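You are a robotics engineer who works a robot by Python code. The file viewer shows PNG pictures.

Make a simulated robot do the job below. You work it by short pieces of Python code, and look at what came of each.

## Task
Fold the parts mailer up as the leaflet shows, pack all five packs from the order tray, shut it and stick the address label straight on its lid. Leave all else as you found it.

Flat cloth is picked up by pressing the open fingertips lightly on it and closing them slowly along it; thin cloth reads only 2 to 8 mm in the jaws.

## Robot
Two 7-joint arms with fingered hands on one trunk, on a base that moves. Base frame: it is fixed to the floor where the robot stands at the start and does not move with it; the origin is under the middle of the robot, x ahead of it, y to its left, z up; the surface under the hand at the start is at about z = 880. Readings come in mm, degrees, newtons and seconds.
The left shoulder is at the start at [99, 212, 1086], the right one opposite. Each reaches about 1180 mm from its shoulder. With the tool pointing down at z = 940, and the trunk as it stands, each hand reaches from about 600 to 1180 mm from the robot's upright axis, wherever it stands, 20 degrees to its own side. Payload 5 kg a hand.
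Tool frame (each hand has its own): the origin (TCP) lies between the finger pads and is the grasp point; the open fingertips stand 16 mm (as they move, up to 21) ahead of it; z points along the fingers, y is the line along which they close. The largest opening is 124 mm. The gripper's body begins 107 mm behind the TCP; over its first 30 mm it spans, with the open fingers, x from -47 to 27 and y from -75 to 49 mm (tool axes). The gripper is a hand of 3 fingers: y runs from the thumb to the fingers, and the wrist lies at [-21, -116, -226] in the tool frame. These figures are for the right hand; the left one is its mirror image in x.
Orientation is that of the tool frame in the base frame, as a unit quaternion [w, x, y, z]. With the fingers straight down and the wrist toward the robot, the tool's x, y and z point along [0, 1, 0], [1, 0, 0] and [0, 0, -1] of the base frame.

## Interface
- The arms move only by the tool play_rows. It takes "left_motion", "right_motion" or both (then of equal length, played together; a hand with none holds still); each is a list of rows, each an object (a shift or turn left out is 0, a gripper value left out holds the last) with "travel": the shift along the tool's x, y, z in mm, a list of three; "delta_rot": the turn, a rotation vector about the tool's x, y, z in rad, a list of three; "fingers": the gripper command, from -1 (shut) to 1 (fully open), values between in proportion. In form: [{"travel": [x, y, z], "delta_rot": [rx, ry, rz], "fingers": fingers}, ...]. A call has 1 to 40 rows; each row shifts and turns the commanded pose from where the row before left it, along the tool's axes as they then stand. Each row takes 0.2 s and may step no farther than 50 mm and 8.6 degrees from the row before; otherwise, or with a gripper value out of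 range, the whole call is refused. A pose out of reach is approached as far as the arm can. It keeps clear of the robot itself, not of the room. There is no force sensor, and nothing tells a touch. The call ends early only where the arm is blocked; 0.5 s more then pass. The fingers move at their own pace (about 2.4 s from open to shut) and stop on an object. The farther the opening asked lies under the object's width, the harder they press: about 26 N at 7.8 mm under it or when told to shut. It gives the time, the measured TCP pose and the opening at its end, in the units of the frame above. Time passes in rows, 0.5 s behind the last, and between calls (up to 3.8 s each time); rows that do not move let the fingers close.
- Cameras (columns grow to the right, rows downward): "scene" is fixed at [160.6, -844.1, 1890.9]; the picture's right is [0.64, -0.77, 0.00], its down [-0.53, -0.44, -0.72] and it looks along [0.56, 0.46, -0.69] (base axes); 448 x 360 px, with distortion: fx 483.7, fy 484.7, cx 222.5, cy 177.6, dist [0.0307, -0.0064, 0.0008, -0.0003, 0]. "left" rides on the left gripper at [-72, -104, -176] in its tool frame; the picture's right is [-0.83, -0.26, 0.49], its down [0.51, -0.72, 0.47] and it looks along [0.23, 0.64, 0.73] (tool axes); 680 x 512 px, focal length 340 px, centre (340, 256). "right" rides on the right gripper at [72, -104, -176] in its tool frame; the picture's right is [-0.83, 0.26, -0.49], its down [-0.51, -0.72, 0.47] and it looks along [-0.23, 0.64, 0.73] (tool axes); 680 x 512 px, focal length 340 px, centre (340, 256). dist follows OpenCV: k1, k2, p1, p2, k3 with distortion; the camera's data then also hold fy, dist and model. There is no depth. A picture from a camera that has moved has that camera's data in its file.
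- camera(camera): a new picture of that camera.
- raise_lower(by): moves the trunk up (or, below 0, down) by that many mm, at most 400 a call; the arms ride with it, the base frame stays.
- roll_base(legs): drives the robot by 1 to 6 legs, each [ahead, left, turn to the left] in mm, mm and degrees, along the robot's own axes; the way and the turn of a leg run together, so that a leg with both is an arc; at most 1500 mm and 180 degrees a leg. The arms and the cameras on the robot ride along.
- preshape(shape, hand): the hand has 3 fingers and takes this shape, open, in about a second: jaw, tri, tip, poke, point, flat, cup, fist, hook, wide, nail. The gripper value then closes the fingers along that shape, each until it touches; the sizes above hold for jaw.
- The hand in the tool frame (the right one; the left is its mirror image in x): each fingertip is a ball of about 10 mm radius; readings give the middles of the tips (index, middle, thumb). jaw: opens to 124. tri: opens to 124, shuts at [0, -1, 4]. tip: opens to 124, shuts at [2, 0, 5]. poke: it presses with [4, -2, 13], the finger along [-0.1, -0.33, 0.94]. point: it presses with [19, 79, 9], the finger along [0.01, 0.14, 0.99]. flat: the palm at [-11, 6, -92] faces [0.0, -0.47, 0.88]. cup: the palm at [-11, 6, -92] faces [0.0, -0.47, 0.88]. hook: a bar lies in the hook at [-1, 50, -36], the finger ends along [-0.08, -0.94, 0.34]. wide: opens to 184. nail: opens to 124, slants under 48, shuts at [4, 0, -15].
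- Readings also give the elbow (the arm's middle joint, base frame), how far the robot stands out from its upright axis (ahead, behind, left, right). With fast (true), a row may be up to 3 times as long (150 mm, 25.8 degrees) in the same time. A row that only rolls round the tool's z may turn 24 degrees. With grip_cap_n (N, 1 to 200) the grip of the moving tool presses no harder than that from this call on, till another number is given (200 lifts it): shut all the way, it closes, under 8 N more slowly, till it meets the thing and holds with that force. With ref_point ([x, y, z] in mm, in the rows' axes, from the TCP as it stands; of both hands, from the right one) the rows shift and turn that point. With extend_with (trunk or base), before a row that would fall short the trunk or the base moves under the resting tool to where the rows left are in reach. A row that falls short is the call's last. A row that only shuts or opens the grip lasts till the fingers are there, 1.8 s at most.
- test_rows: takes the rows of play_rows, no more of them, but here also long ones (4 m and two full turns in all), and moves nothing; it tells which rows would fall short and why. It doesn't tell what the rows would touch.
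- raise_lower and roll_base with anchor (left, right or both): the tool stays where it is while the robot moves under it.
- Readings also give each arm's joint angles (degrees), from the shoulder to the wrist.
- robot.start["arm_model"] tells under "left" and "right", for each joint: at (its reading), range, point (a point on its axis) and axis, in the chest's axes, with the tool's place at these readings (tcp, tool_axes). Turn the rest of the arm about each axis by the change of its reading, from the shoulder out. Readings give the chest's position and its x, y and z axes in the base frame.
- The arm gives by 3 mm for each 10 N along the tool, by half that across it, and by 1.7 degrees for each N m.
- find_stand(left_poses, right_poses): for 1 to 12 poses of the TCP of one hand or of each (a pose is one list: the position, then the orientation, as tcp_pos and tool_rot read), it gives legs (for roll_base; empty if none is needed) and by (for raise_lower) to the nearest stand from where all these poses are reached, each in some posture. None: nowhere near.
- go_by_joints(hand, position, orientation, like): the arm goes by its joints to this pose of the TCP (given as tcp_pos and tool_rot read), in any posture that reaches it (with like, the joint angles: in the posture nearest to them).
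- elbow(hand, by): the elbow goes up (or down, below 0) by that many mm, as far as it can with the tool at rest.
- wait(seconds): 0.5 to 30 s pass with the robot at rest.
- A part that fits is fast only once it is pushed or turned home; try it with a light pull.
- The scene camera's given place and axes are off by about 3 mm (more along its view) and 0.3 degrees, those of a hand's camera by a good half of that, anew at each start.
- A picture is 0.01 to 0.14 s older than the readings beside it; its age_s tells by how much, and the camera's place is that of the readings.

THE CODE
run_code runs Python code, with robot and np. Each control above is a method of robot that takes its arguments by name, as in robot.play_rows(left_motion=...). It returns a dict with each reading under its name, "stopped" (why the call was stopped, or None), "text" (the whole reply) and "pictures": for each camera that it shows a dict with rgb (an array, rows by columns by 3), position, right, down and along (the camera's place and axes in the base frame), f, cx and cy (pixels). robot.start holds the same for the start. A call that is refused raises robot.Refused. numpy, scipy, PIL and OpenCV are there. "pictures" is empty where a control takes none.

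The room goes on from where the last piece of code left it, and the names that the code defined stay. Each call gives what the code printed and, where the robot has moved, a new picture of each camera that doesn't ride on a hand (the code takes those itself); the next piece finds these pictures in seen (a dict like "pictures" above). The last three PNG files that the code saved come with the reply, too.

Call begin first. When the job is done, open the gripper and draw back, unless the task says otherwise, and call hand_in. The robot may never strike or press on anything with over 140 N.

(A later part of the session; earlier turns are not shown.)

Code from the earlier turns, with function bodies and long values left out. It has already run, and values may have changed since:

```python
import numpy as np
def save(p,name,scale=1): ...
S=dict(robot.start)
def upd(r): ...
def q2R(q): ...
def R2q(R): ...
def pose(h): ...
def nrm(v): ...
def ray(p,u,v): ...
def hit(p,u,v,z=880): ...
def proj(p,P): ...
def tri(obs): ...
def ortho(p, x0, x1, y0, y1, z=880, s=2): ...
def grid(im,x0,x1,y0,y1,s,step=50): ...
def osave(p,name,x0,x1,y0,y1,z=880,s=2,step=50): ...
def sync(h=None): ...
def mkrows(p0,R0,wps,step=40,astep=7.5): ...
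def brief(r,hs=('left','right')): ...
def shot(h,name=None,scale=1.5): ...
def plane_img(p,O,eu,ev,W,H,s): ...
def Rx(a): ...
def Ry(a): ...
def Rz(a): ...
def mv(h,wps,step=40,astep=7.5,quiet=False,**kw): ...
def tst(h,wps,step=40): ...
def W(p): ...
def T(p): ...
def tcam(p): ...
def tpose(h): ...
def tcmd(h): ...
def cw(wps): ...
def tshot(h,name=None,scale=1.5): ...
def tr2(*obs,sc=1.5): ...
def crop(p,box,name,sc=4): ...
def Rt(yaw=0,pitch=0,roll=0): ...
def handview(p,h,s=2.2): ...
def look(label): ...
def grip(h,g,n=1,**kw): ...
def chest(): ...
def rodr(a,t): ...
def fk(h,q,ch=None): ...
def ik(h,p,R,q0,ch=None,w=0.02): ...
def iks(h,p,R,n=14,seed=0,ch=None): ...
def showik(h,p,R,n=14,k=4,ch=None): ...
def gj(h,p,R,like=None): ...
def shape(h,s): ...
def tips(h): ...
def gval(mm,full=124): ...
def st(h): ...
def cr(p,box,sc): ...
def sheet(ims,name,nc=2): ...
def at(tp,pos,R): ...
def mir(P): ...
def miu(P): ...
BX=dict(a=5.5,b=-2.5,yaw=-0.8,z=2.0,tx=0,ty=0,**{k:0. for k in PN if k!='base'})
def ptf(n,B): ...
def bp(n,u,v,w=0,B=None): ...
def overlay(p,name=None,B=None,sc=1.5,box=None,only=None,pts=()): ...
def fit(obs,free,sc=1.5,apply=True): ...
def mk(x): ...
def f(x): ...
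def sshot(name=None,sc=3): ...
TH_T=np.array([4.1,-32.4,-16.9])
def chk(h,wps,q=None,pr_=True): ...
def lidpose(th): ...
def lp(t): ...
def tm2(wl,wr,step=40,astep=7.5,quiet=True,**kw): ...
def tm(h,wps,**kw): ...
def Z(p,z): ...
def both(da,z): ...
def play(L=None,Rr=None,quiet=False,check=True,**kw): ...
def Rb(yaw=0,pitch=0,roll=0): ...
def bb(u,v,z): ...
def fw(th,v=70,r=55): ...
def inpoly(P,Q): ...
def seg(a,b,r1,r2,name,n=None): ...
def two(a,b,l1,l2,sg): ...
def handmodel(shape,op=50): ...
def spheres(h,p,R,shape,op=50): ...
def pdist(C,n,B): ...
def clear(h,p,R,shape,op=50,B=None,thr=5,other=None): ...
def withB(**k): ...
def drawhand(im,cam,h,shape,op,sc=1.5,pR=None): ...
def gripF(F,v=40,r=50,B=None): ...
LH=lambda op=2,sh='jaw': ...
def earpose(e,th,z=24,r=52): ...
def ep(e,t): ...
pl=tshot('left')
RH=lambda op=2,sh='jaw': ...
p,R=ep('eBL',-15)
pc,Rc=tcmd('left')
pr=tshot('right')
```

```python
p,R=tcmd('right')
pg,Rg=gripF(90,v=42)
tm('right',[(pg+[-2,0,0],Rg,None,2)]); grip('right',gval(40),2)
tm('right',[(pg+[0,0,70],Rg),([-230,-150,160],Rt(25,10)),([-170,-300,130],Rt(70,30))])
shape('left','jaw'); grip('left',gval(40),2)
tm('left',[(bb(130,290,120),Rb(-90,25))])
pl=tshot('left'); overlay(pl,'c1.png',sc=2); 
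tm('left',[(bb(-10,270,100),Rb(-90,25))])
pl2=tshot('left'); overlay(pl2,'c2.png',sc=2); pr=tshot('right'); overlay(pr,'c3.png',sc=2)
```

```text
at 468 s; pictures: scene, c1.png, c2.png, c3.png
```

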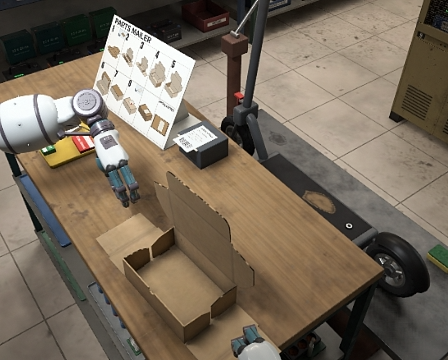

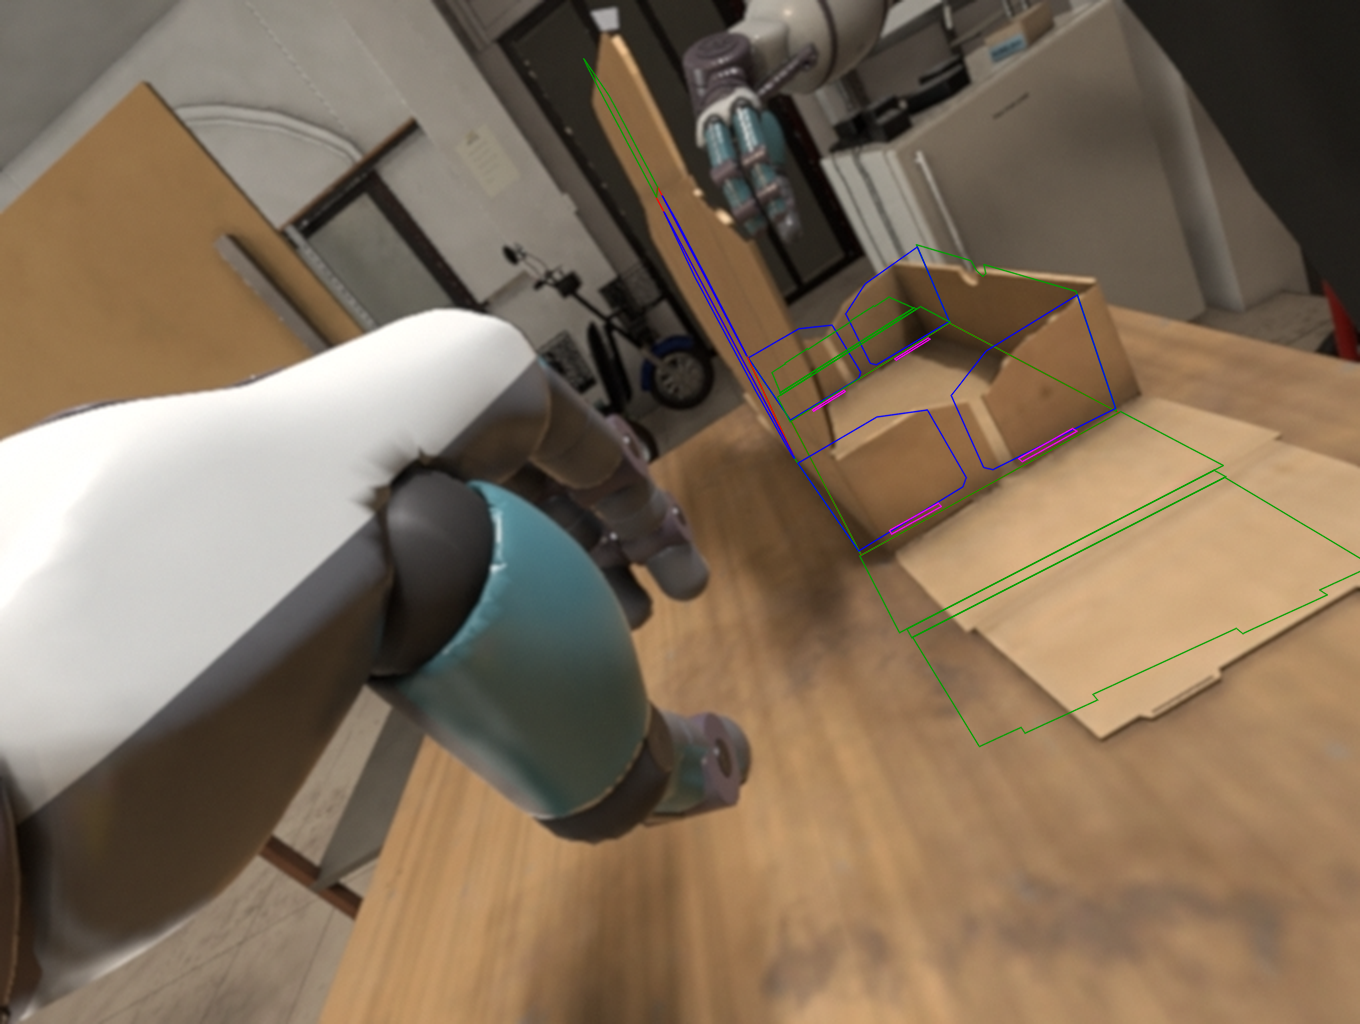

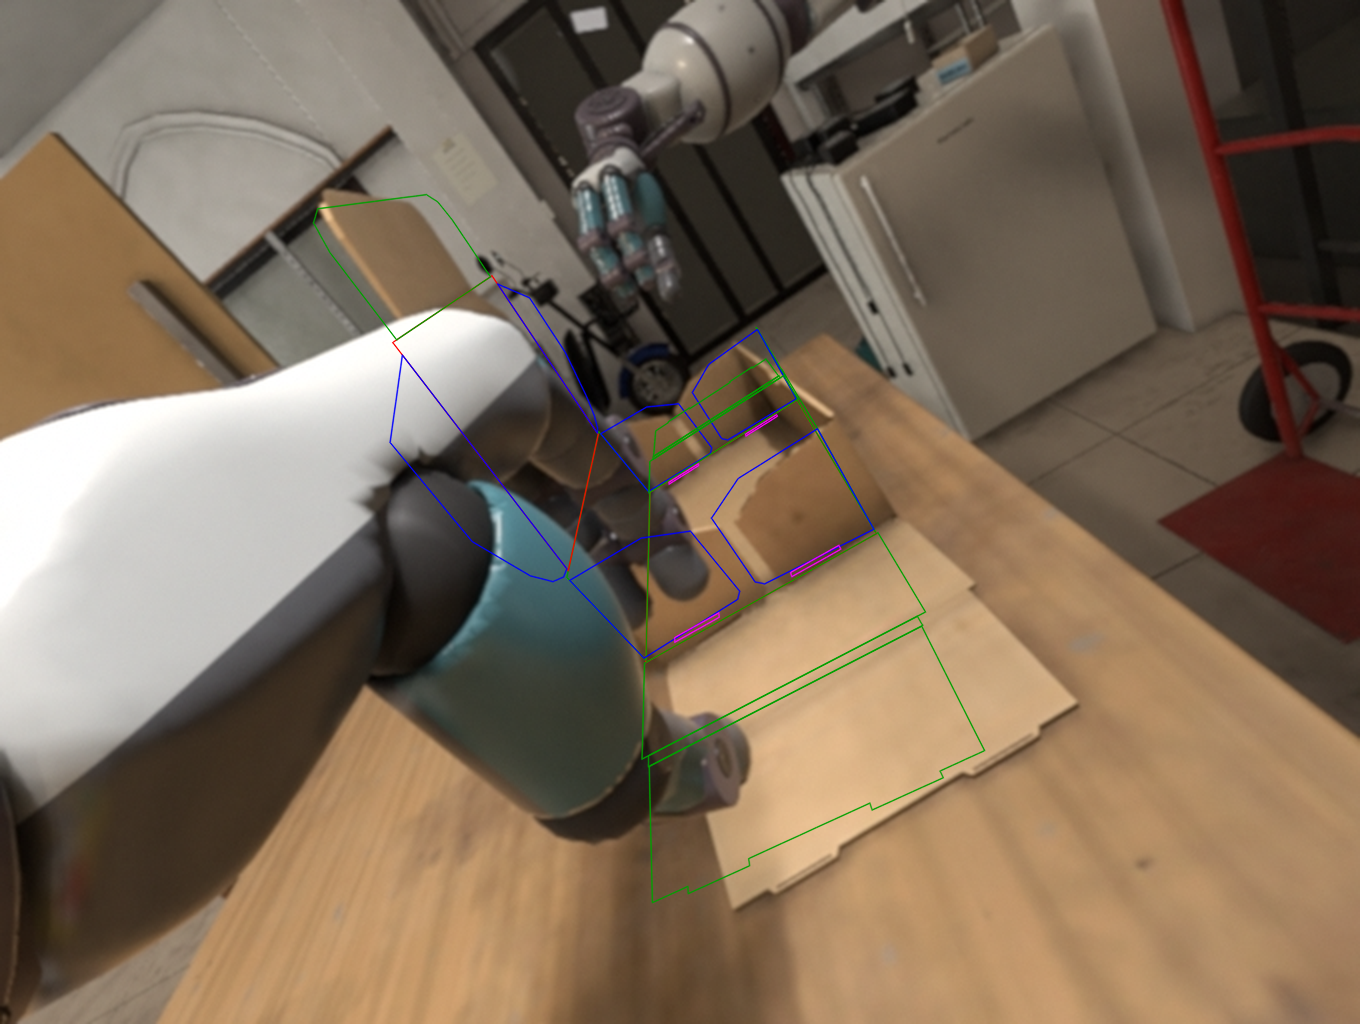

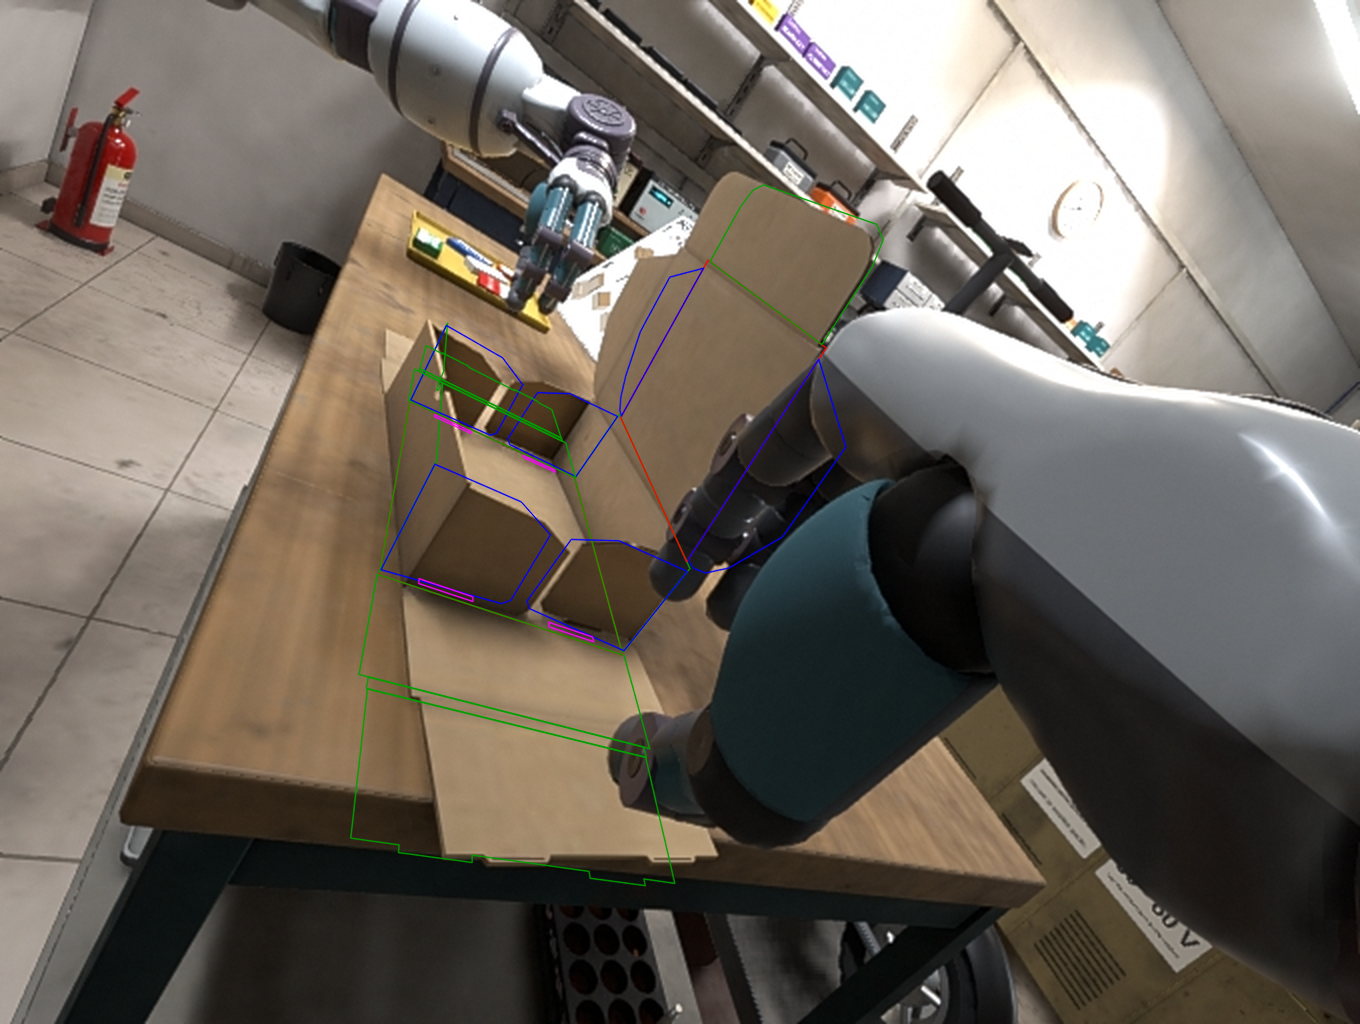

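```python
fit([(pl,'iL',71,270.5,1101,738),(pl,'oL',78,193,966,630),(pl,'oL',-78,193,1280,436),(pl,'F',-150,117,1092,284),(pl,'F',-150,-117,897,263),(pl,'B',150.5,117,833,453),
(pl2,'iL',71,270.5,735,908),(pl2,'iL',-71,270.5,1077,703),(pl2,'oL',-78,193,975,583),(pl2,'F',-150,-117,737,346),
(pr,'iR',-71,-270.5,443,854),(pr,'iR',71,-270.5,717,854),(pr,'oR',-78,-193,410,695),(pr,'F',-150,-117,470,479),(pr,'F',-150,117,431,320),(pr,'iL',-71,270.5,387,330),(pr,'lid',300,110,685,249),(pr,'wL',269,173,638,260),(pr,'lid',300,-110,826,342)],['a','b','yaw','F','B','lid'],sc=2)
overlay(pl,'c1.png',sc=2); overlay(pl2,'c2.png',sc=2); overlay(pr,'c3.png',sc=2)
```

```text
{'a': -137.8, 'b': -6.4, 'yaw': 4.1, 'F': 92.8, 'B': 89.6, 'lid': 4.4} res [[-6.0, -3.0], [-2.0, -2.0], [-1.0, -5.0], [1.0, -5.0], [-4.0, -4.0], [0.0, 0.0], [-1.0, -2.0], [1.0, -3.0], [1.0, -2.0], [-2.0, -5.0], [1.0, -8.0], [-1.0, -3.0], [2.0, -8.0], [5.0, -2.0], [4.0, -3.0], [3.0, -2.0], [0.0, -6.0], [4.0, -3.0], [-1.0, 4.0]]
at 468 s; pictures: c1.png, c2.png, c3.png
```

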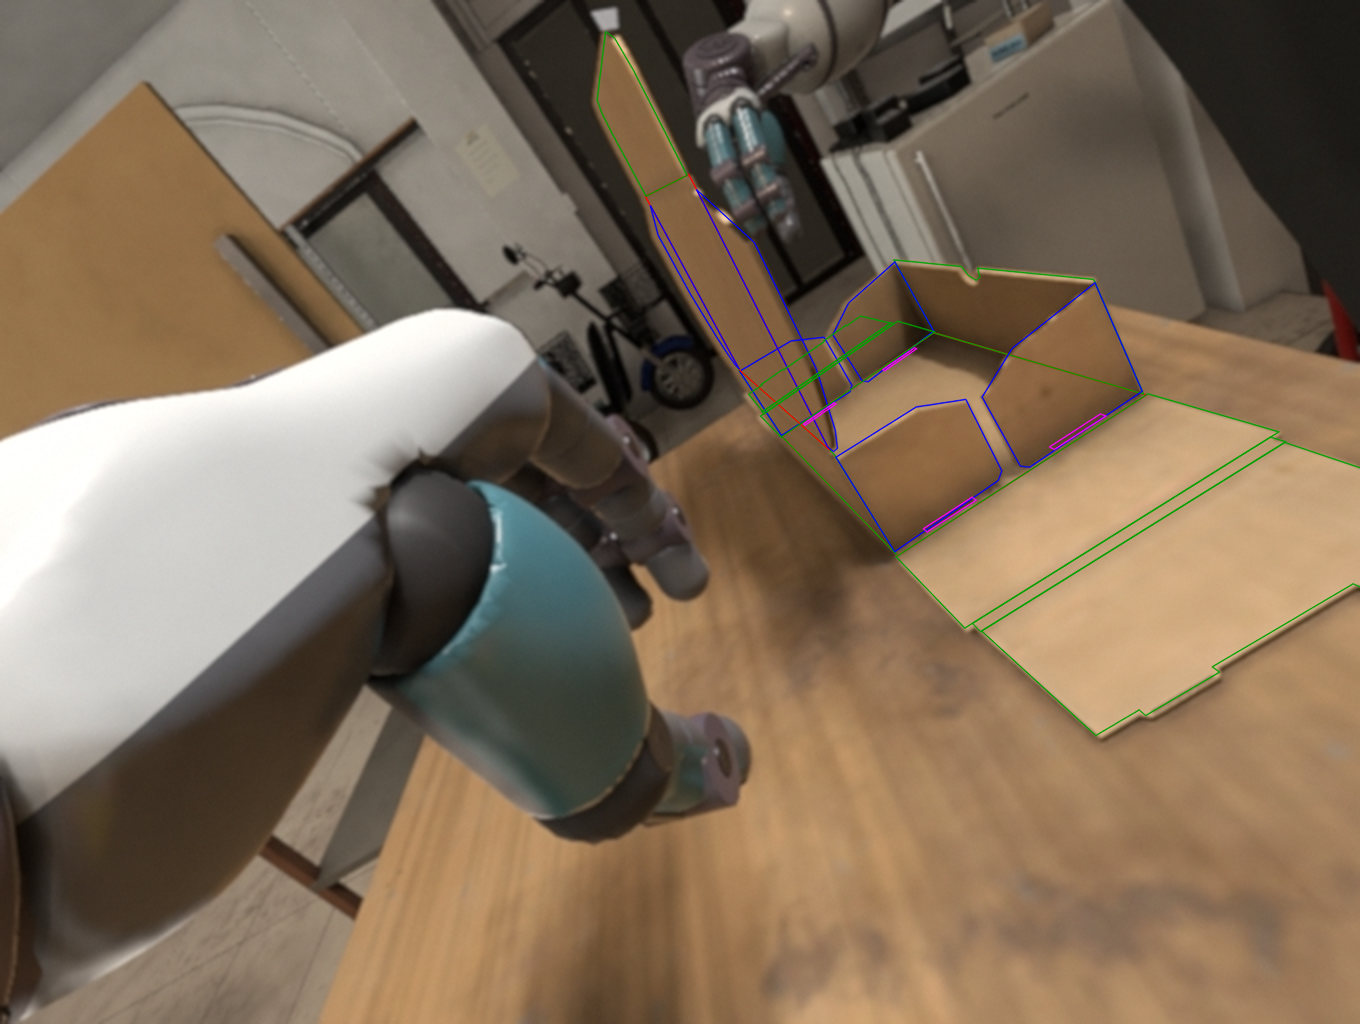

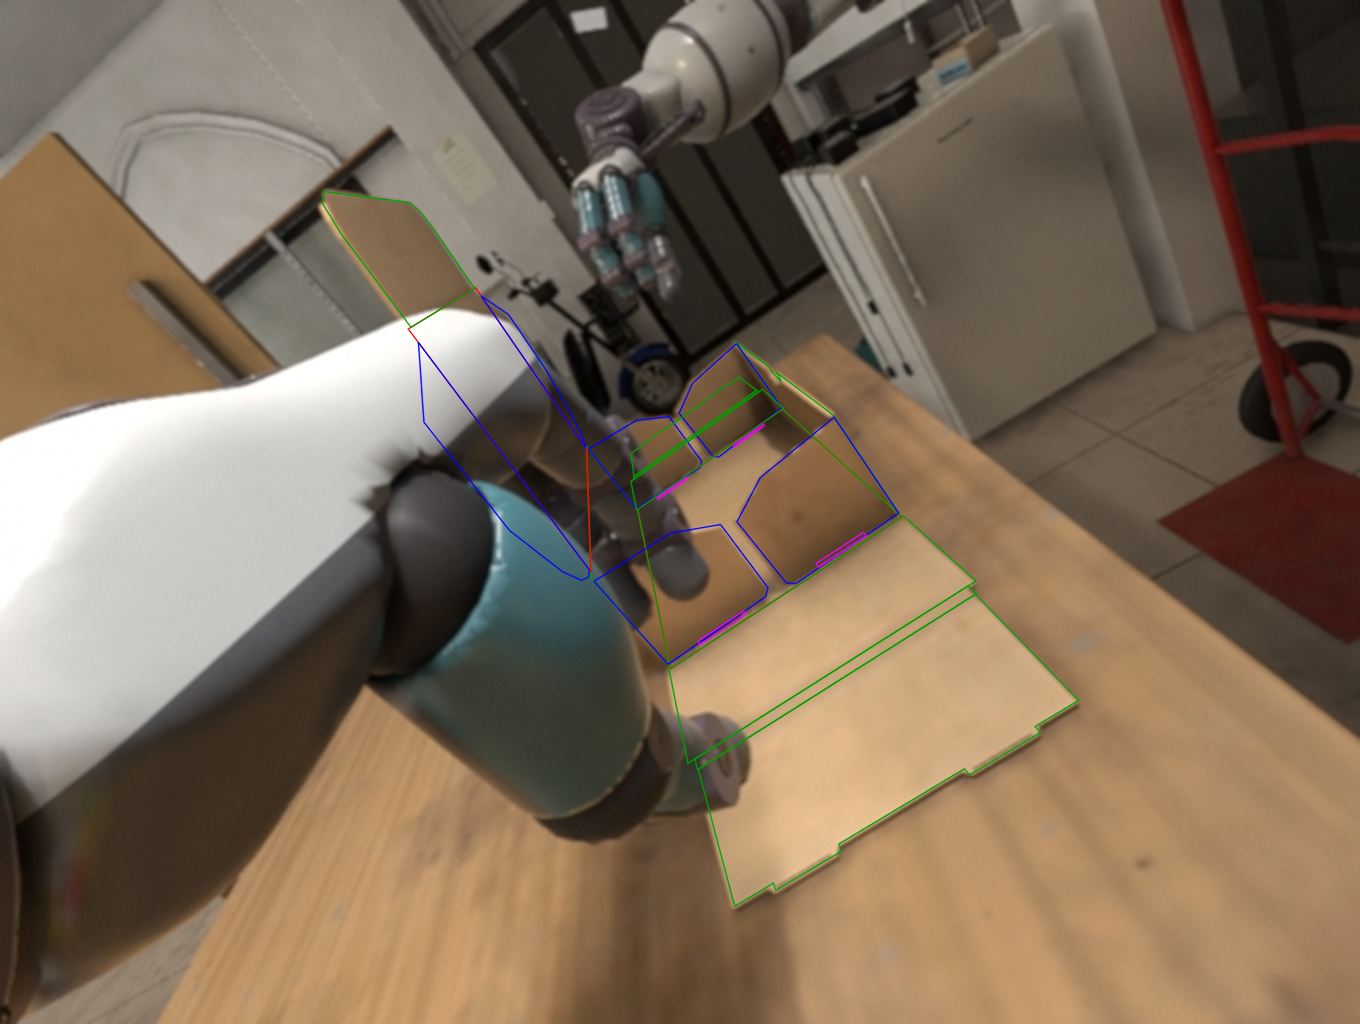

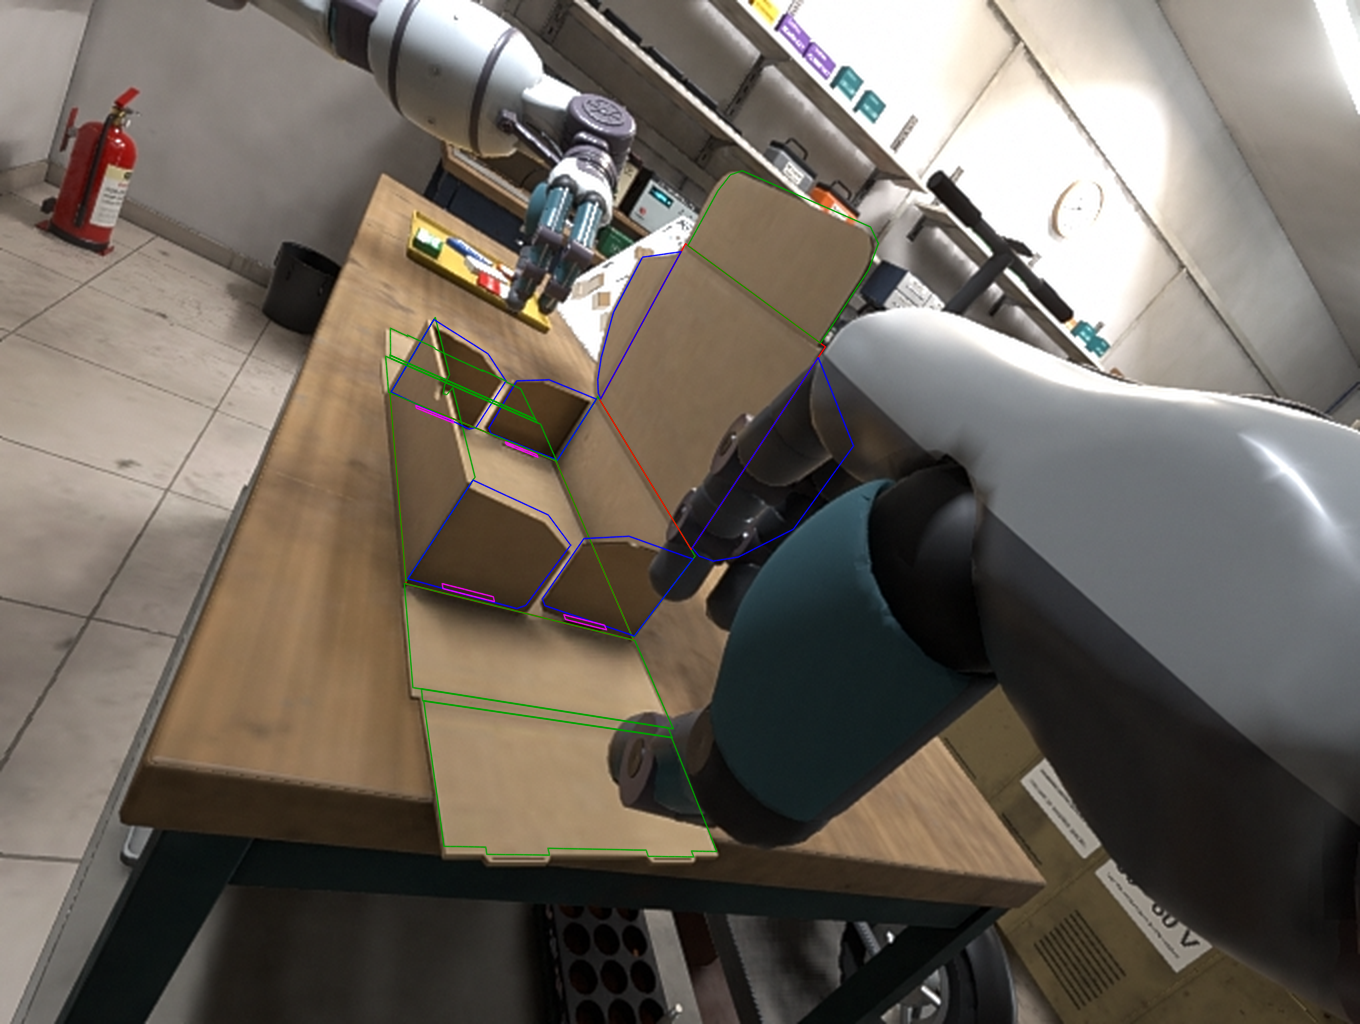

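```python
BX['z']=1.5
p,R=gripF(92.5,v=65)
tm('left',[([-190,220,150],Rt(-40,10)),(p+[0,20,80],R),(p+[0,0,50],R)])
tm('left',[(p,R)],step=15); grip('left',-1,3,grip_cap_n=26)
B1=withB(a=-130,b=-22,yaw=0)
tm('left',[gripF(92.5,v=65,B=withB(**{k:BX[k]+(B1[k]-BX[k])*s for k in('a','b','yaw')})) for s in(.25,.5,.75,1)],step=6)
BX.update(a=-130,b=-22,yaw=0)
p,R=gripF(92.5,v=65); tm('left',[(p+[0,0,-6],R,None,3)])
p,R=gripF(87,v=65); tm('left',[(p+[0,0,-6],R,None,3)]); st('left')
BX['F']=88
shape('right','nail'); grip('right',gval(42),3); print(S['right_fingertips'])
pl=tshot('left'); overlay(pl,'c1.png'); pr=tshot('right'); overlay(pr,'c2.png')
```

```text
left tcp [-211.56   45.14   53.3 ] err [-0.39  2.14  4.95] rot err [-0.12 -0.28  0.29] open 0.2 tips [[-206.5, 37.5, 48.4], [-204.7, 60.1, 51.1], [-222.4, 44.6, 49.9]] elb [-419.  497.  202.]
[[3.9, 31.2, -15.3], [-13.7, -4.0, -56.1], [2.6, -32.5, -16.3]]
at 483 s; pictures: scene, c1.png, c2.png
```

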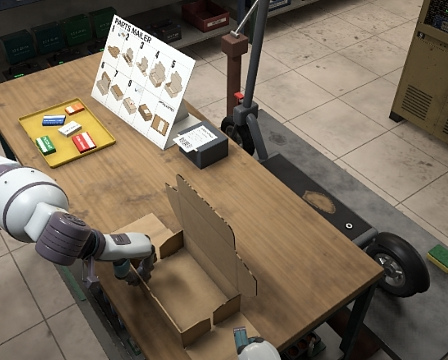

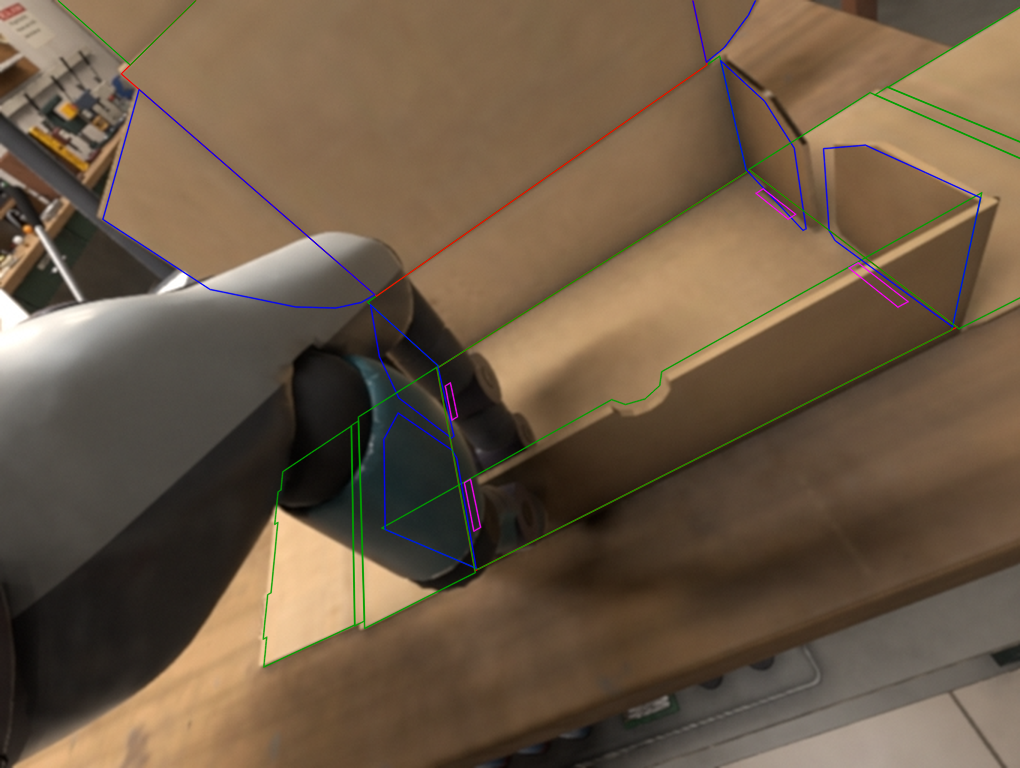

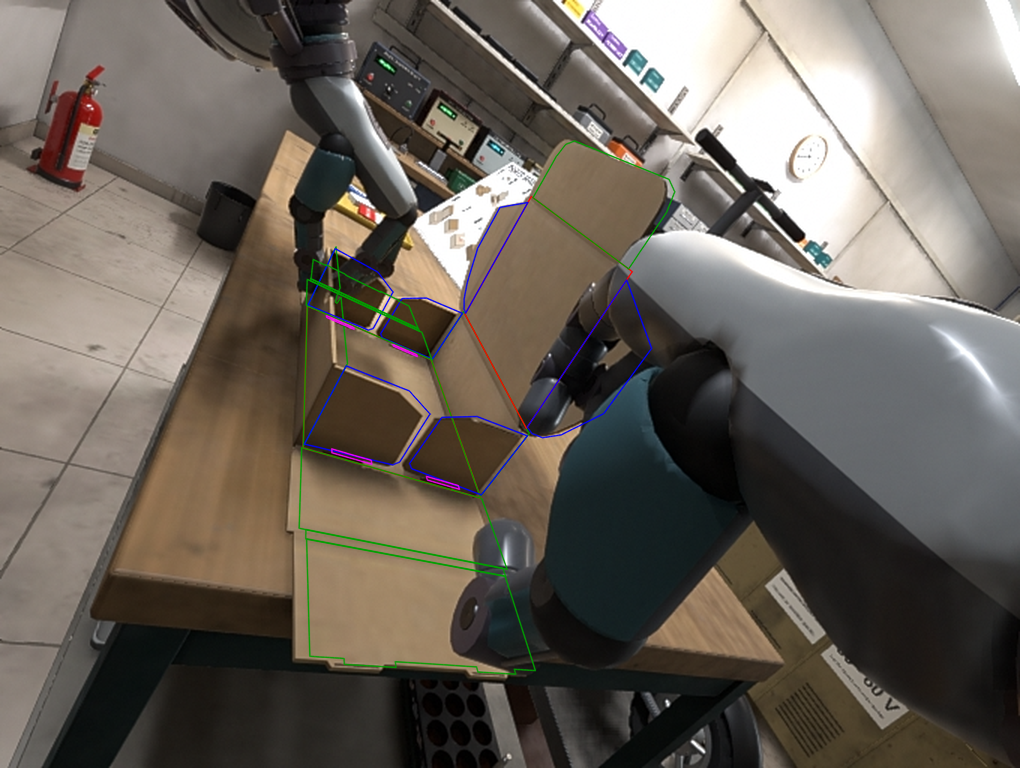

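```python
fit([(pl,'iL',-71,270.5,262,668),(pl,'oL',-78,193,360,629),(pl,'F',-150,-117,994,199),(pl,'F',-150,-10,668,375),(pl,'B',150.5,-117,724,58),(pr,'iR',-71,-270.5,293,657),(pr,'oR',-78,-193,288,529),(pr,'F',-150,-117,336,364)],['a','b','yaw','F'])
def sideB(s,al,be,B=None):
    k='L' if s>0 else 'R'; B=dict(B or BX); B['o'+k]=al; B['s'+k]=be/2; B['i'+k]=be/2; return B
def flap(s,al,be,u=-28,r=52):
    k='L' if s>0 else 'R'; B=sideB(s,al,be)
    P=bp('i'+k,u,s*(200+r),-13,B); R=Rb(-s*88,33-33*min(1,(al+be)/120))
    return at(TH_T*[-s,1,1],P,R),R
for al,be in[(0,0),(20,3),(45,7),(60,9),(75,11),(90,14),(90,25)]:
    p,R=flap(-1,al,be); print(al,np.round(p),clear('right',p,R,'nail',B=sideB(-1,al,be),other=LH()))
p,R=flap(-1,0,0)
tm('right',[(p+[0,-42,60],R),(p+[0,-40,-2],R)],step=25); st('right')
tm('right',[(p+[0,0,-2],R)],step=10); st('right')
tm('right',[flap(-1,a,a*.15) for a in range(3,46,3)]); st('right')
BX.update(sideB(-1,45,7)); pl=tshot('left'); overlay(pl,'c1.png'); pr=tshot('right'); overlay(pr,'c2.png')
```

```text
{'a': -133.6, 'b': -23.0, 'yaw': -0.6, 'F': 88.3} res [[2.0, -1.0], [4.0, 2.0], [1.0, -0.0], [-2.0, 3.0], [4.0, -2.0], [2.0, -2.0], [1.0, -3.0], [4.0, -3.0]]
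0 [-159. -239.   -8.] t2-iR:-0 t3-iR:-1 tT-iR:1
20 [-159. -234.   37.] t3-iR:3 tT-iR:1
45 [-158. -205.   86.] tT-iR:1
60 [-158. -177.  107.] tT-iR:1
75 [-158. -144.  119.] tT-iR:1
90 [-157. -107.  122.] tT-iR:1
90 [-157.  -97.  119.] tT-iR:1
right tcp [-158.53 -277.    -10.8 ] err [ 0.18  1.52 -0.77] rot err [ 0.18  0.27 -0.28] open 42.9 tips [[-161.4, -259.1, 19.1], [-146.4, -311.7, 33.9], [-163.0, -312.9, -14.9]] elb [-572. -610.  184.]
right tcp [-159.47 -237.35  -10.6 ] err [-0.77  1.16 -0.57] rot err [0.09 0.13 0.15] open 42.9 tips [[-162.5, -219.4, 19.3], [-147.2, -271.9, 34.2], [-163.7, -273.3, -14.7]] elb [-559. -600.  174.]
right tcp [-157.7  -206.62   85.3 ] err [ 0.64 -1.46 -0.97] rot err [ 0.05  0.1  -0.11] open 42.6 tips [[-160.4, -181.9, 109.9], [-145.0, -229.1, 137.1], [-162.0, -242.5, 90.3]] elb [-527. -604.  233.]
at 489 s; pictures: scene, c1.png, c2.png
```

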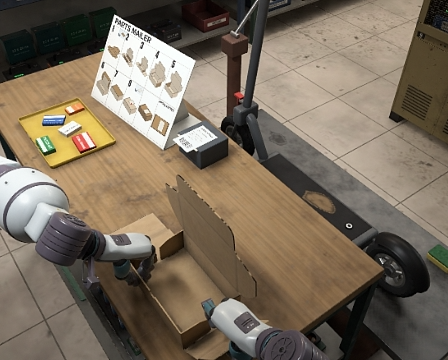

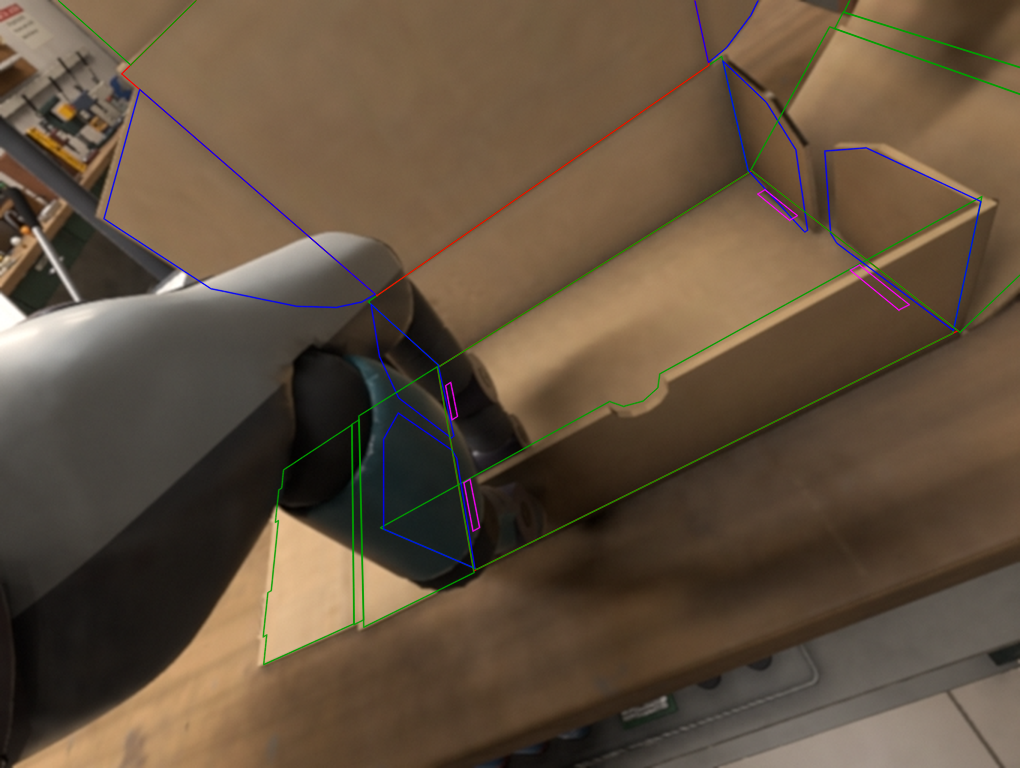

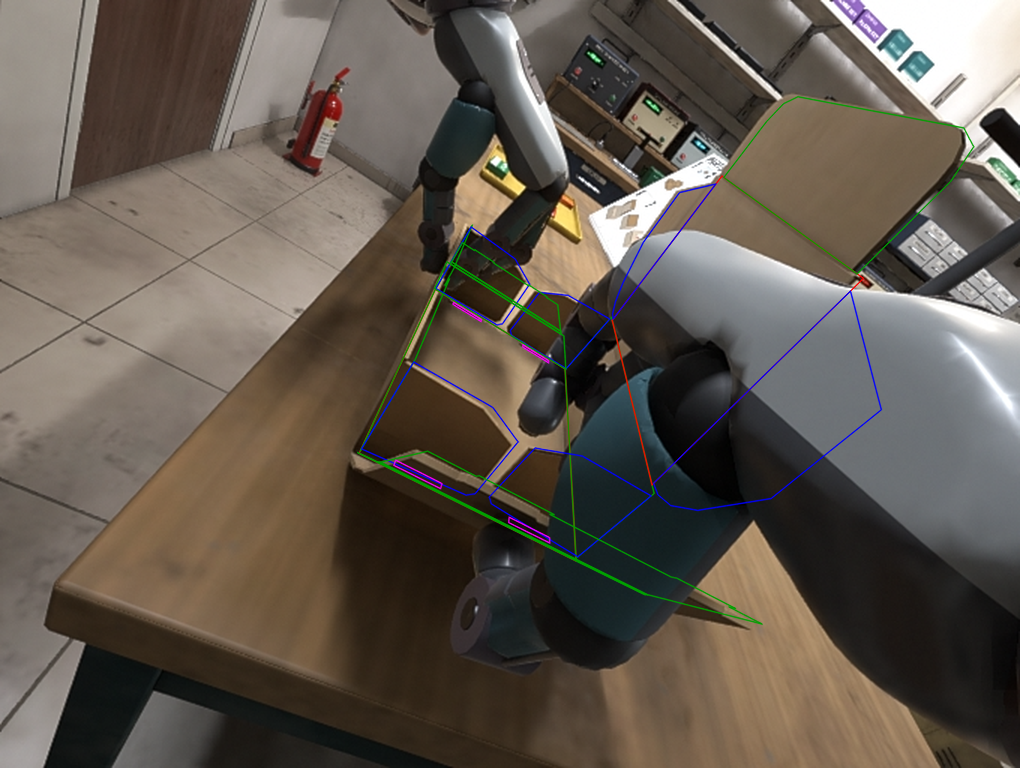

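```python
ims=[]; a0=45
for a1 in (60,68,76):
    tm('right',[flap(-1,a,a*.15) for a in np.linspace(a0,a1,5)[1:]]); a0=a1; st('right')
    BX.update(sideB(-1,a1,a1*.15)); ims.append(overlay(tshot('left'),sc=2,box=(380,0,680,256))); 
ims.append(overlay(tshot('right'),sc=2,box=(180,130,480,386)))
sheet(ims,'c1.png'); overlay(sshot(),'c2.png',sc=4,box=(100,150,330,360))
```

```text
right tcp [-157.02 -176.87  106.4 ] err [ 1.02  0.29 -0.85] rot err [-0.21 -0.12 -0.16] open 42.5 tips [[-159.7, -150.1, 128.7], [-144.3, -194.8, 160.0], [-160.2, -211.5, 115.0]] elb [-507. -593.  251.]
right tcp [-157.29 -159.67  114.  ] err [ 0.57  0.23 -0.95] rot err [ 0.12 -0.22 -0.14] open 42.5 tips [[-159.9, -132.0, 135.3], [-144.5, -175.5, 168.2], [-162.2, -194.4, 123.0]] elb [-491. -588.  255.]
right tcp [-156.31 -140.32  119.3 ] err [ 1.36  1.2  -0.64] rot err [ 0.19  0.01 -0.08] open 42.6 tips [[-158.8, -111.8, 139.4], [-143.2, -153.8, 174.0], [-161.1, -174.6, 129.8]] elb [-477. -578.  265.]
at 493 s; pictures: scene, c1.png, c2.png
```

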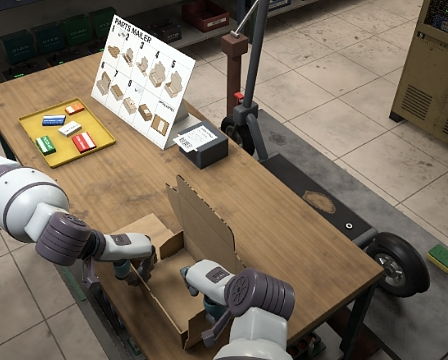

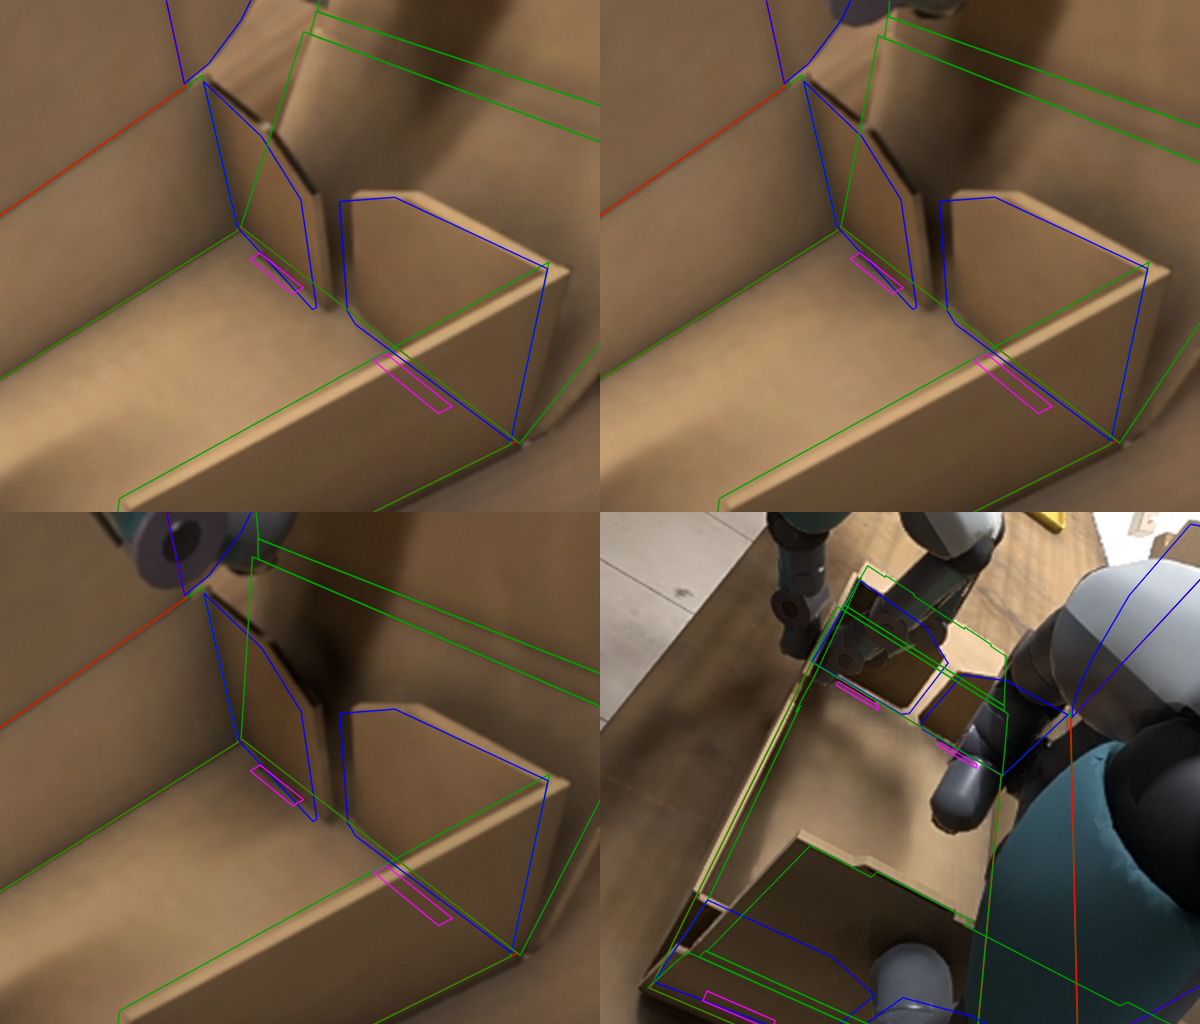

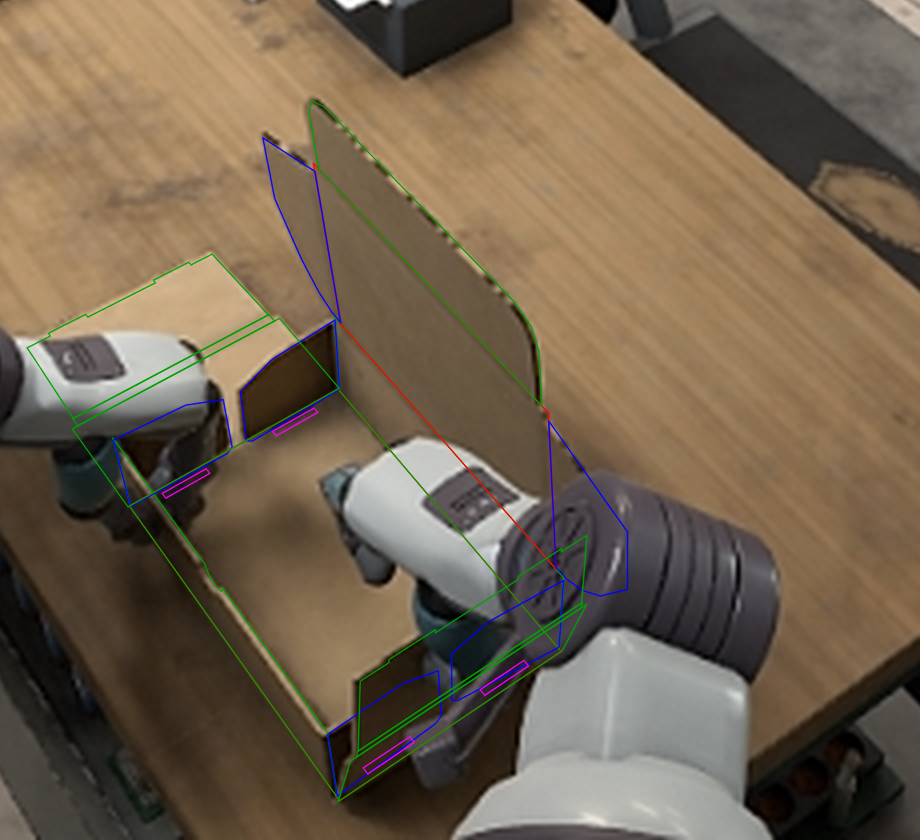

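```python
for be in(25,40,55):
    p,R=flap(-1,90,be); print(be,clear('right',p,R,'nail',B=sideB(-1,90,be),other=LH(),thr=15))
tm('right',[flap(-1,a,b) for a,b in[(79,14),(82,18),(85,22),(88,26),(90,30),(90,35),(90,40)]]); st('right')
BX.update(sideB(-1,90,40)); pl=tshot('left'); overlay(pl,'c1.png'); pr=tshot('right'); overlay(pr,'c2.png')
```

```text
25 m2-iR:13 m3-iR:13 t3-iR:10 tT-iR:1
40 t3-iR:10 tT-iR:0
55 t3-iR:9 tT-iR:0 i1-OTHER:2 i2-OTHER:2
right tcp [-155.85  -83.6   113.1 ] err [ 1.24  0.04 -0.27] rot err [ 0.23  0.02 -0.04] open 42.6 tips [[-158.3, -52.3, 128.5], [-142.3, -88.5, 169.2], [-161.3, -115.7, 129.3]] elb [-428. -533.  279.]
at 495 s; pictures: scene, c1.png, c2.png
```

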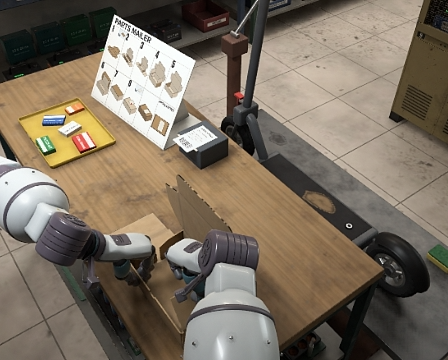

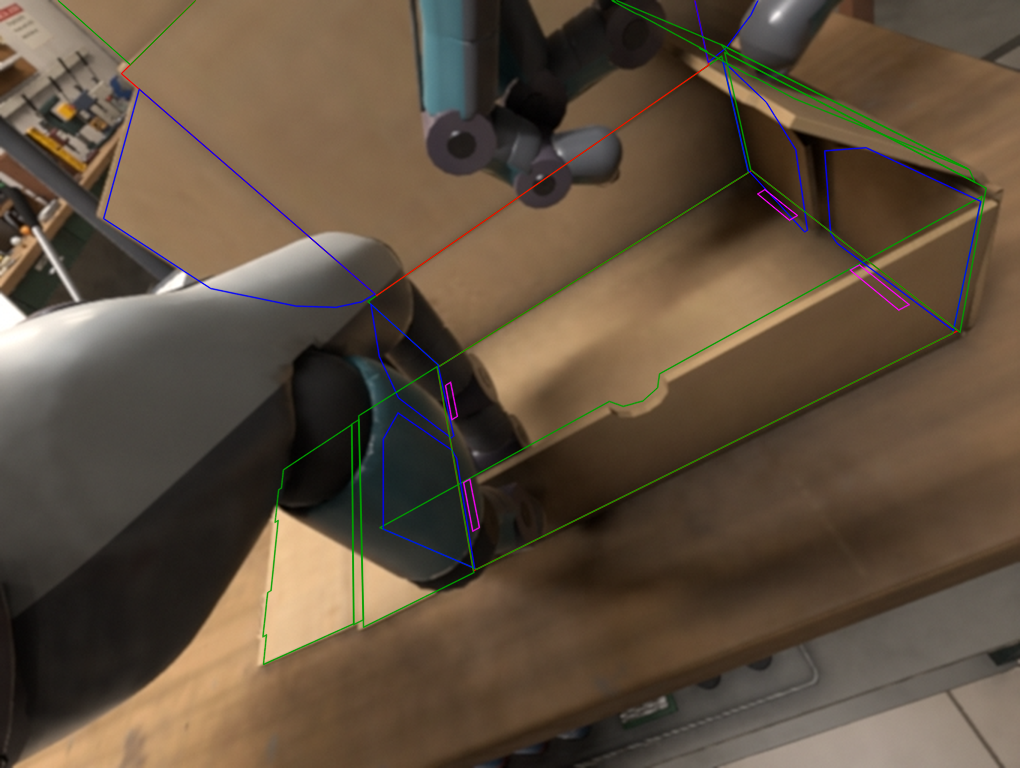

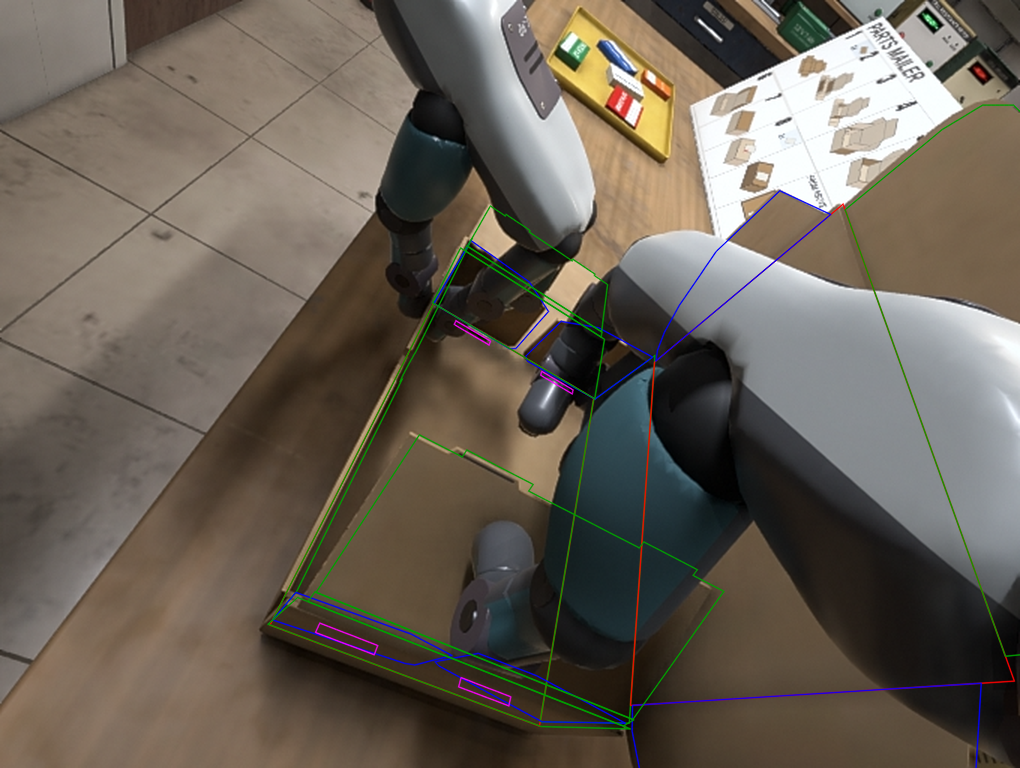

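```python
tm('right',[flap(-1,a,b) for a,b in[(88,30),(82,25),(76,22),(70,20),(64,18),(58,16),(52,15)]])
pr=tshot('right'); BX.update(sideB(-1,55,18)); overlay(pr,'c1.png'); overlay(tshot('left'),'c2.png'); st('right')
```

```text
right tcp [-156.5  -186.92  100.5 ] err [1.66 0.77 0.07] rot err [ 0.05 -0.02 -0.17] open 42.3 tips [[-159.1, -160.4, 123.2], [-143.7, -205.6, 153.8], [-160.8, -221.3, 108.9]] elb [-513. -598.  249.]
at 497 s; pictures: scene, c1.png, c2.png
```

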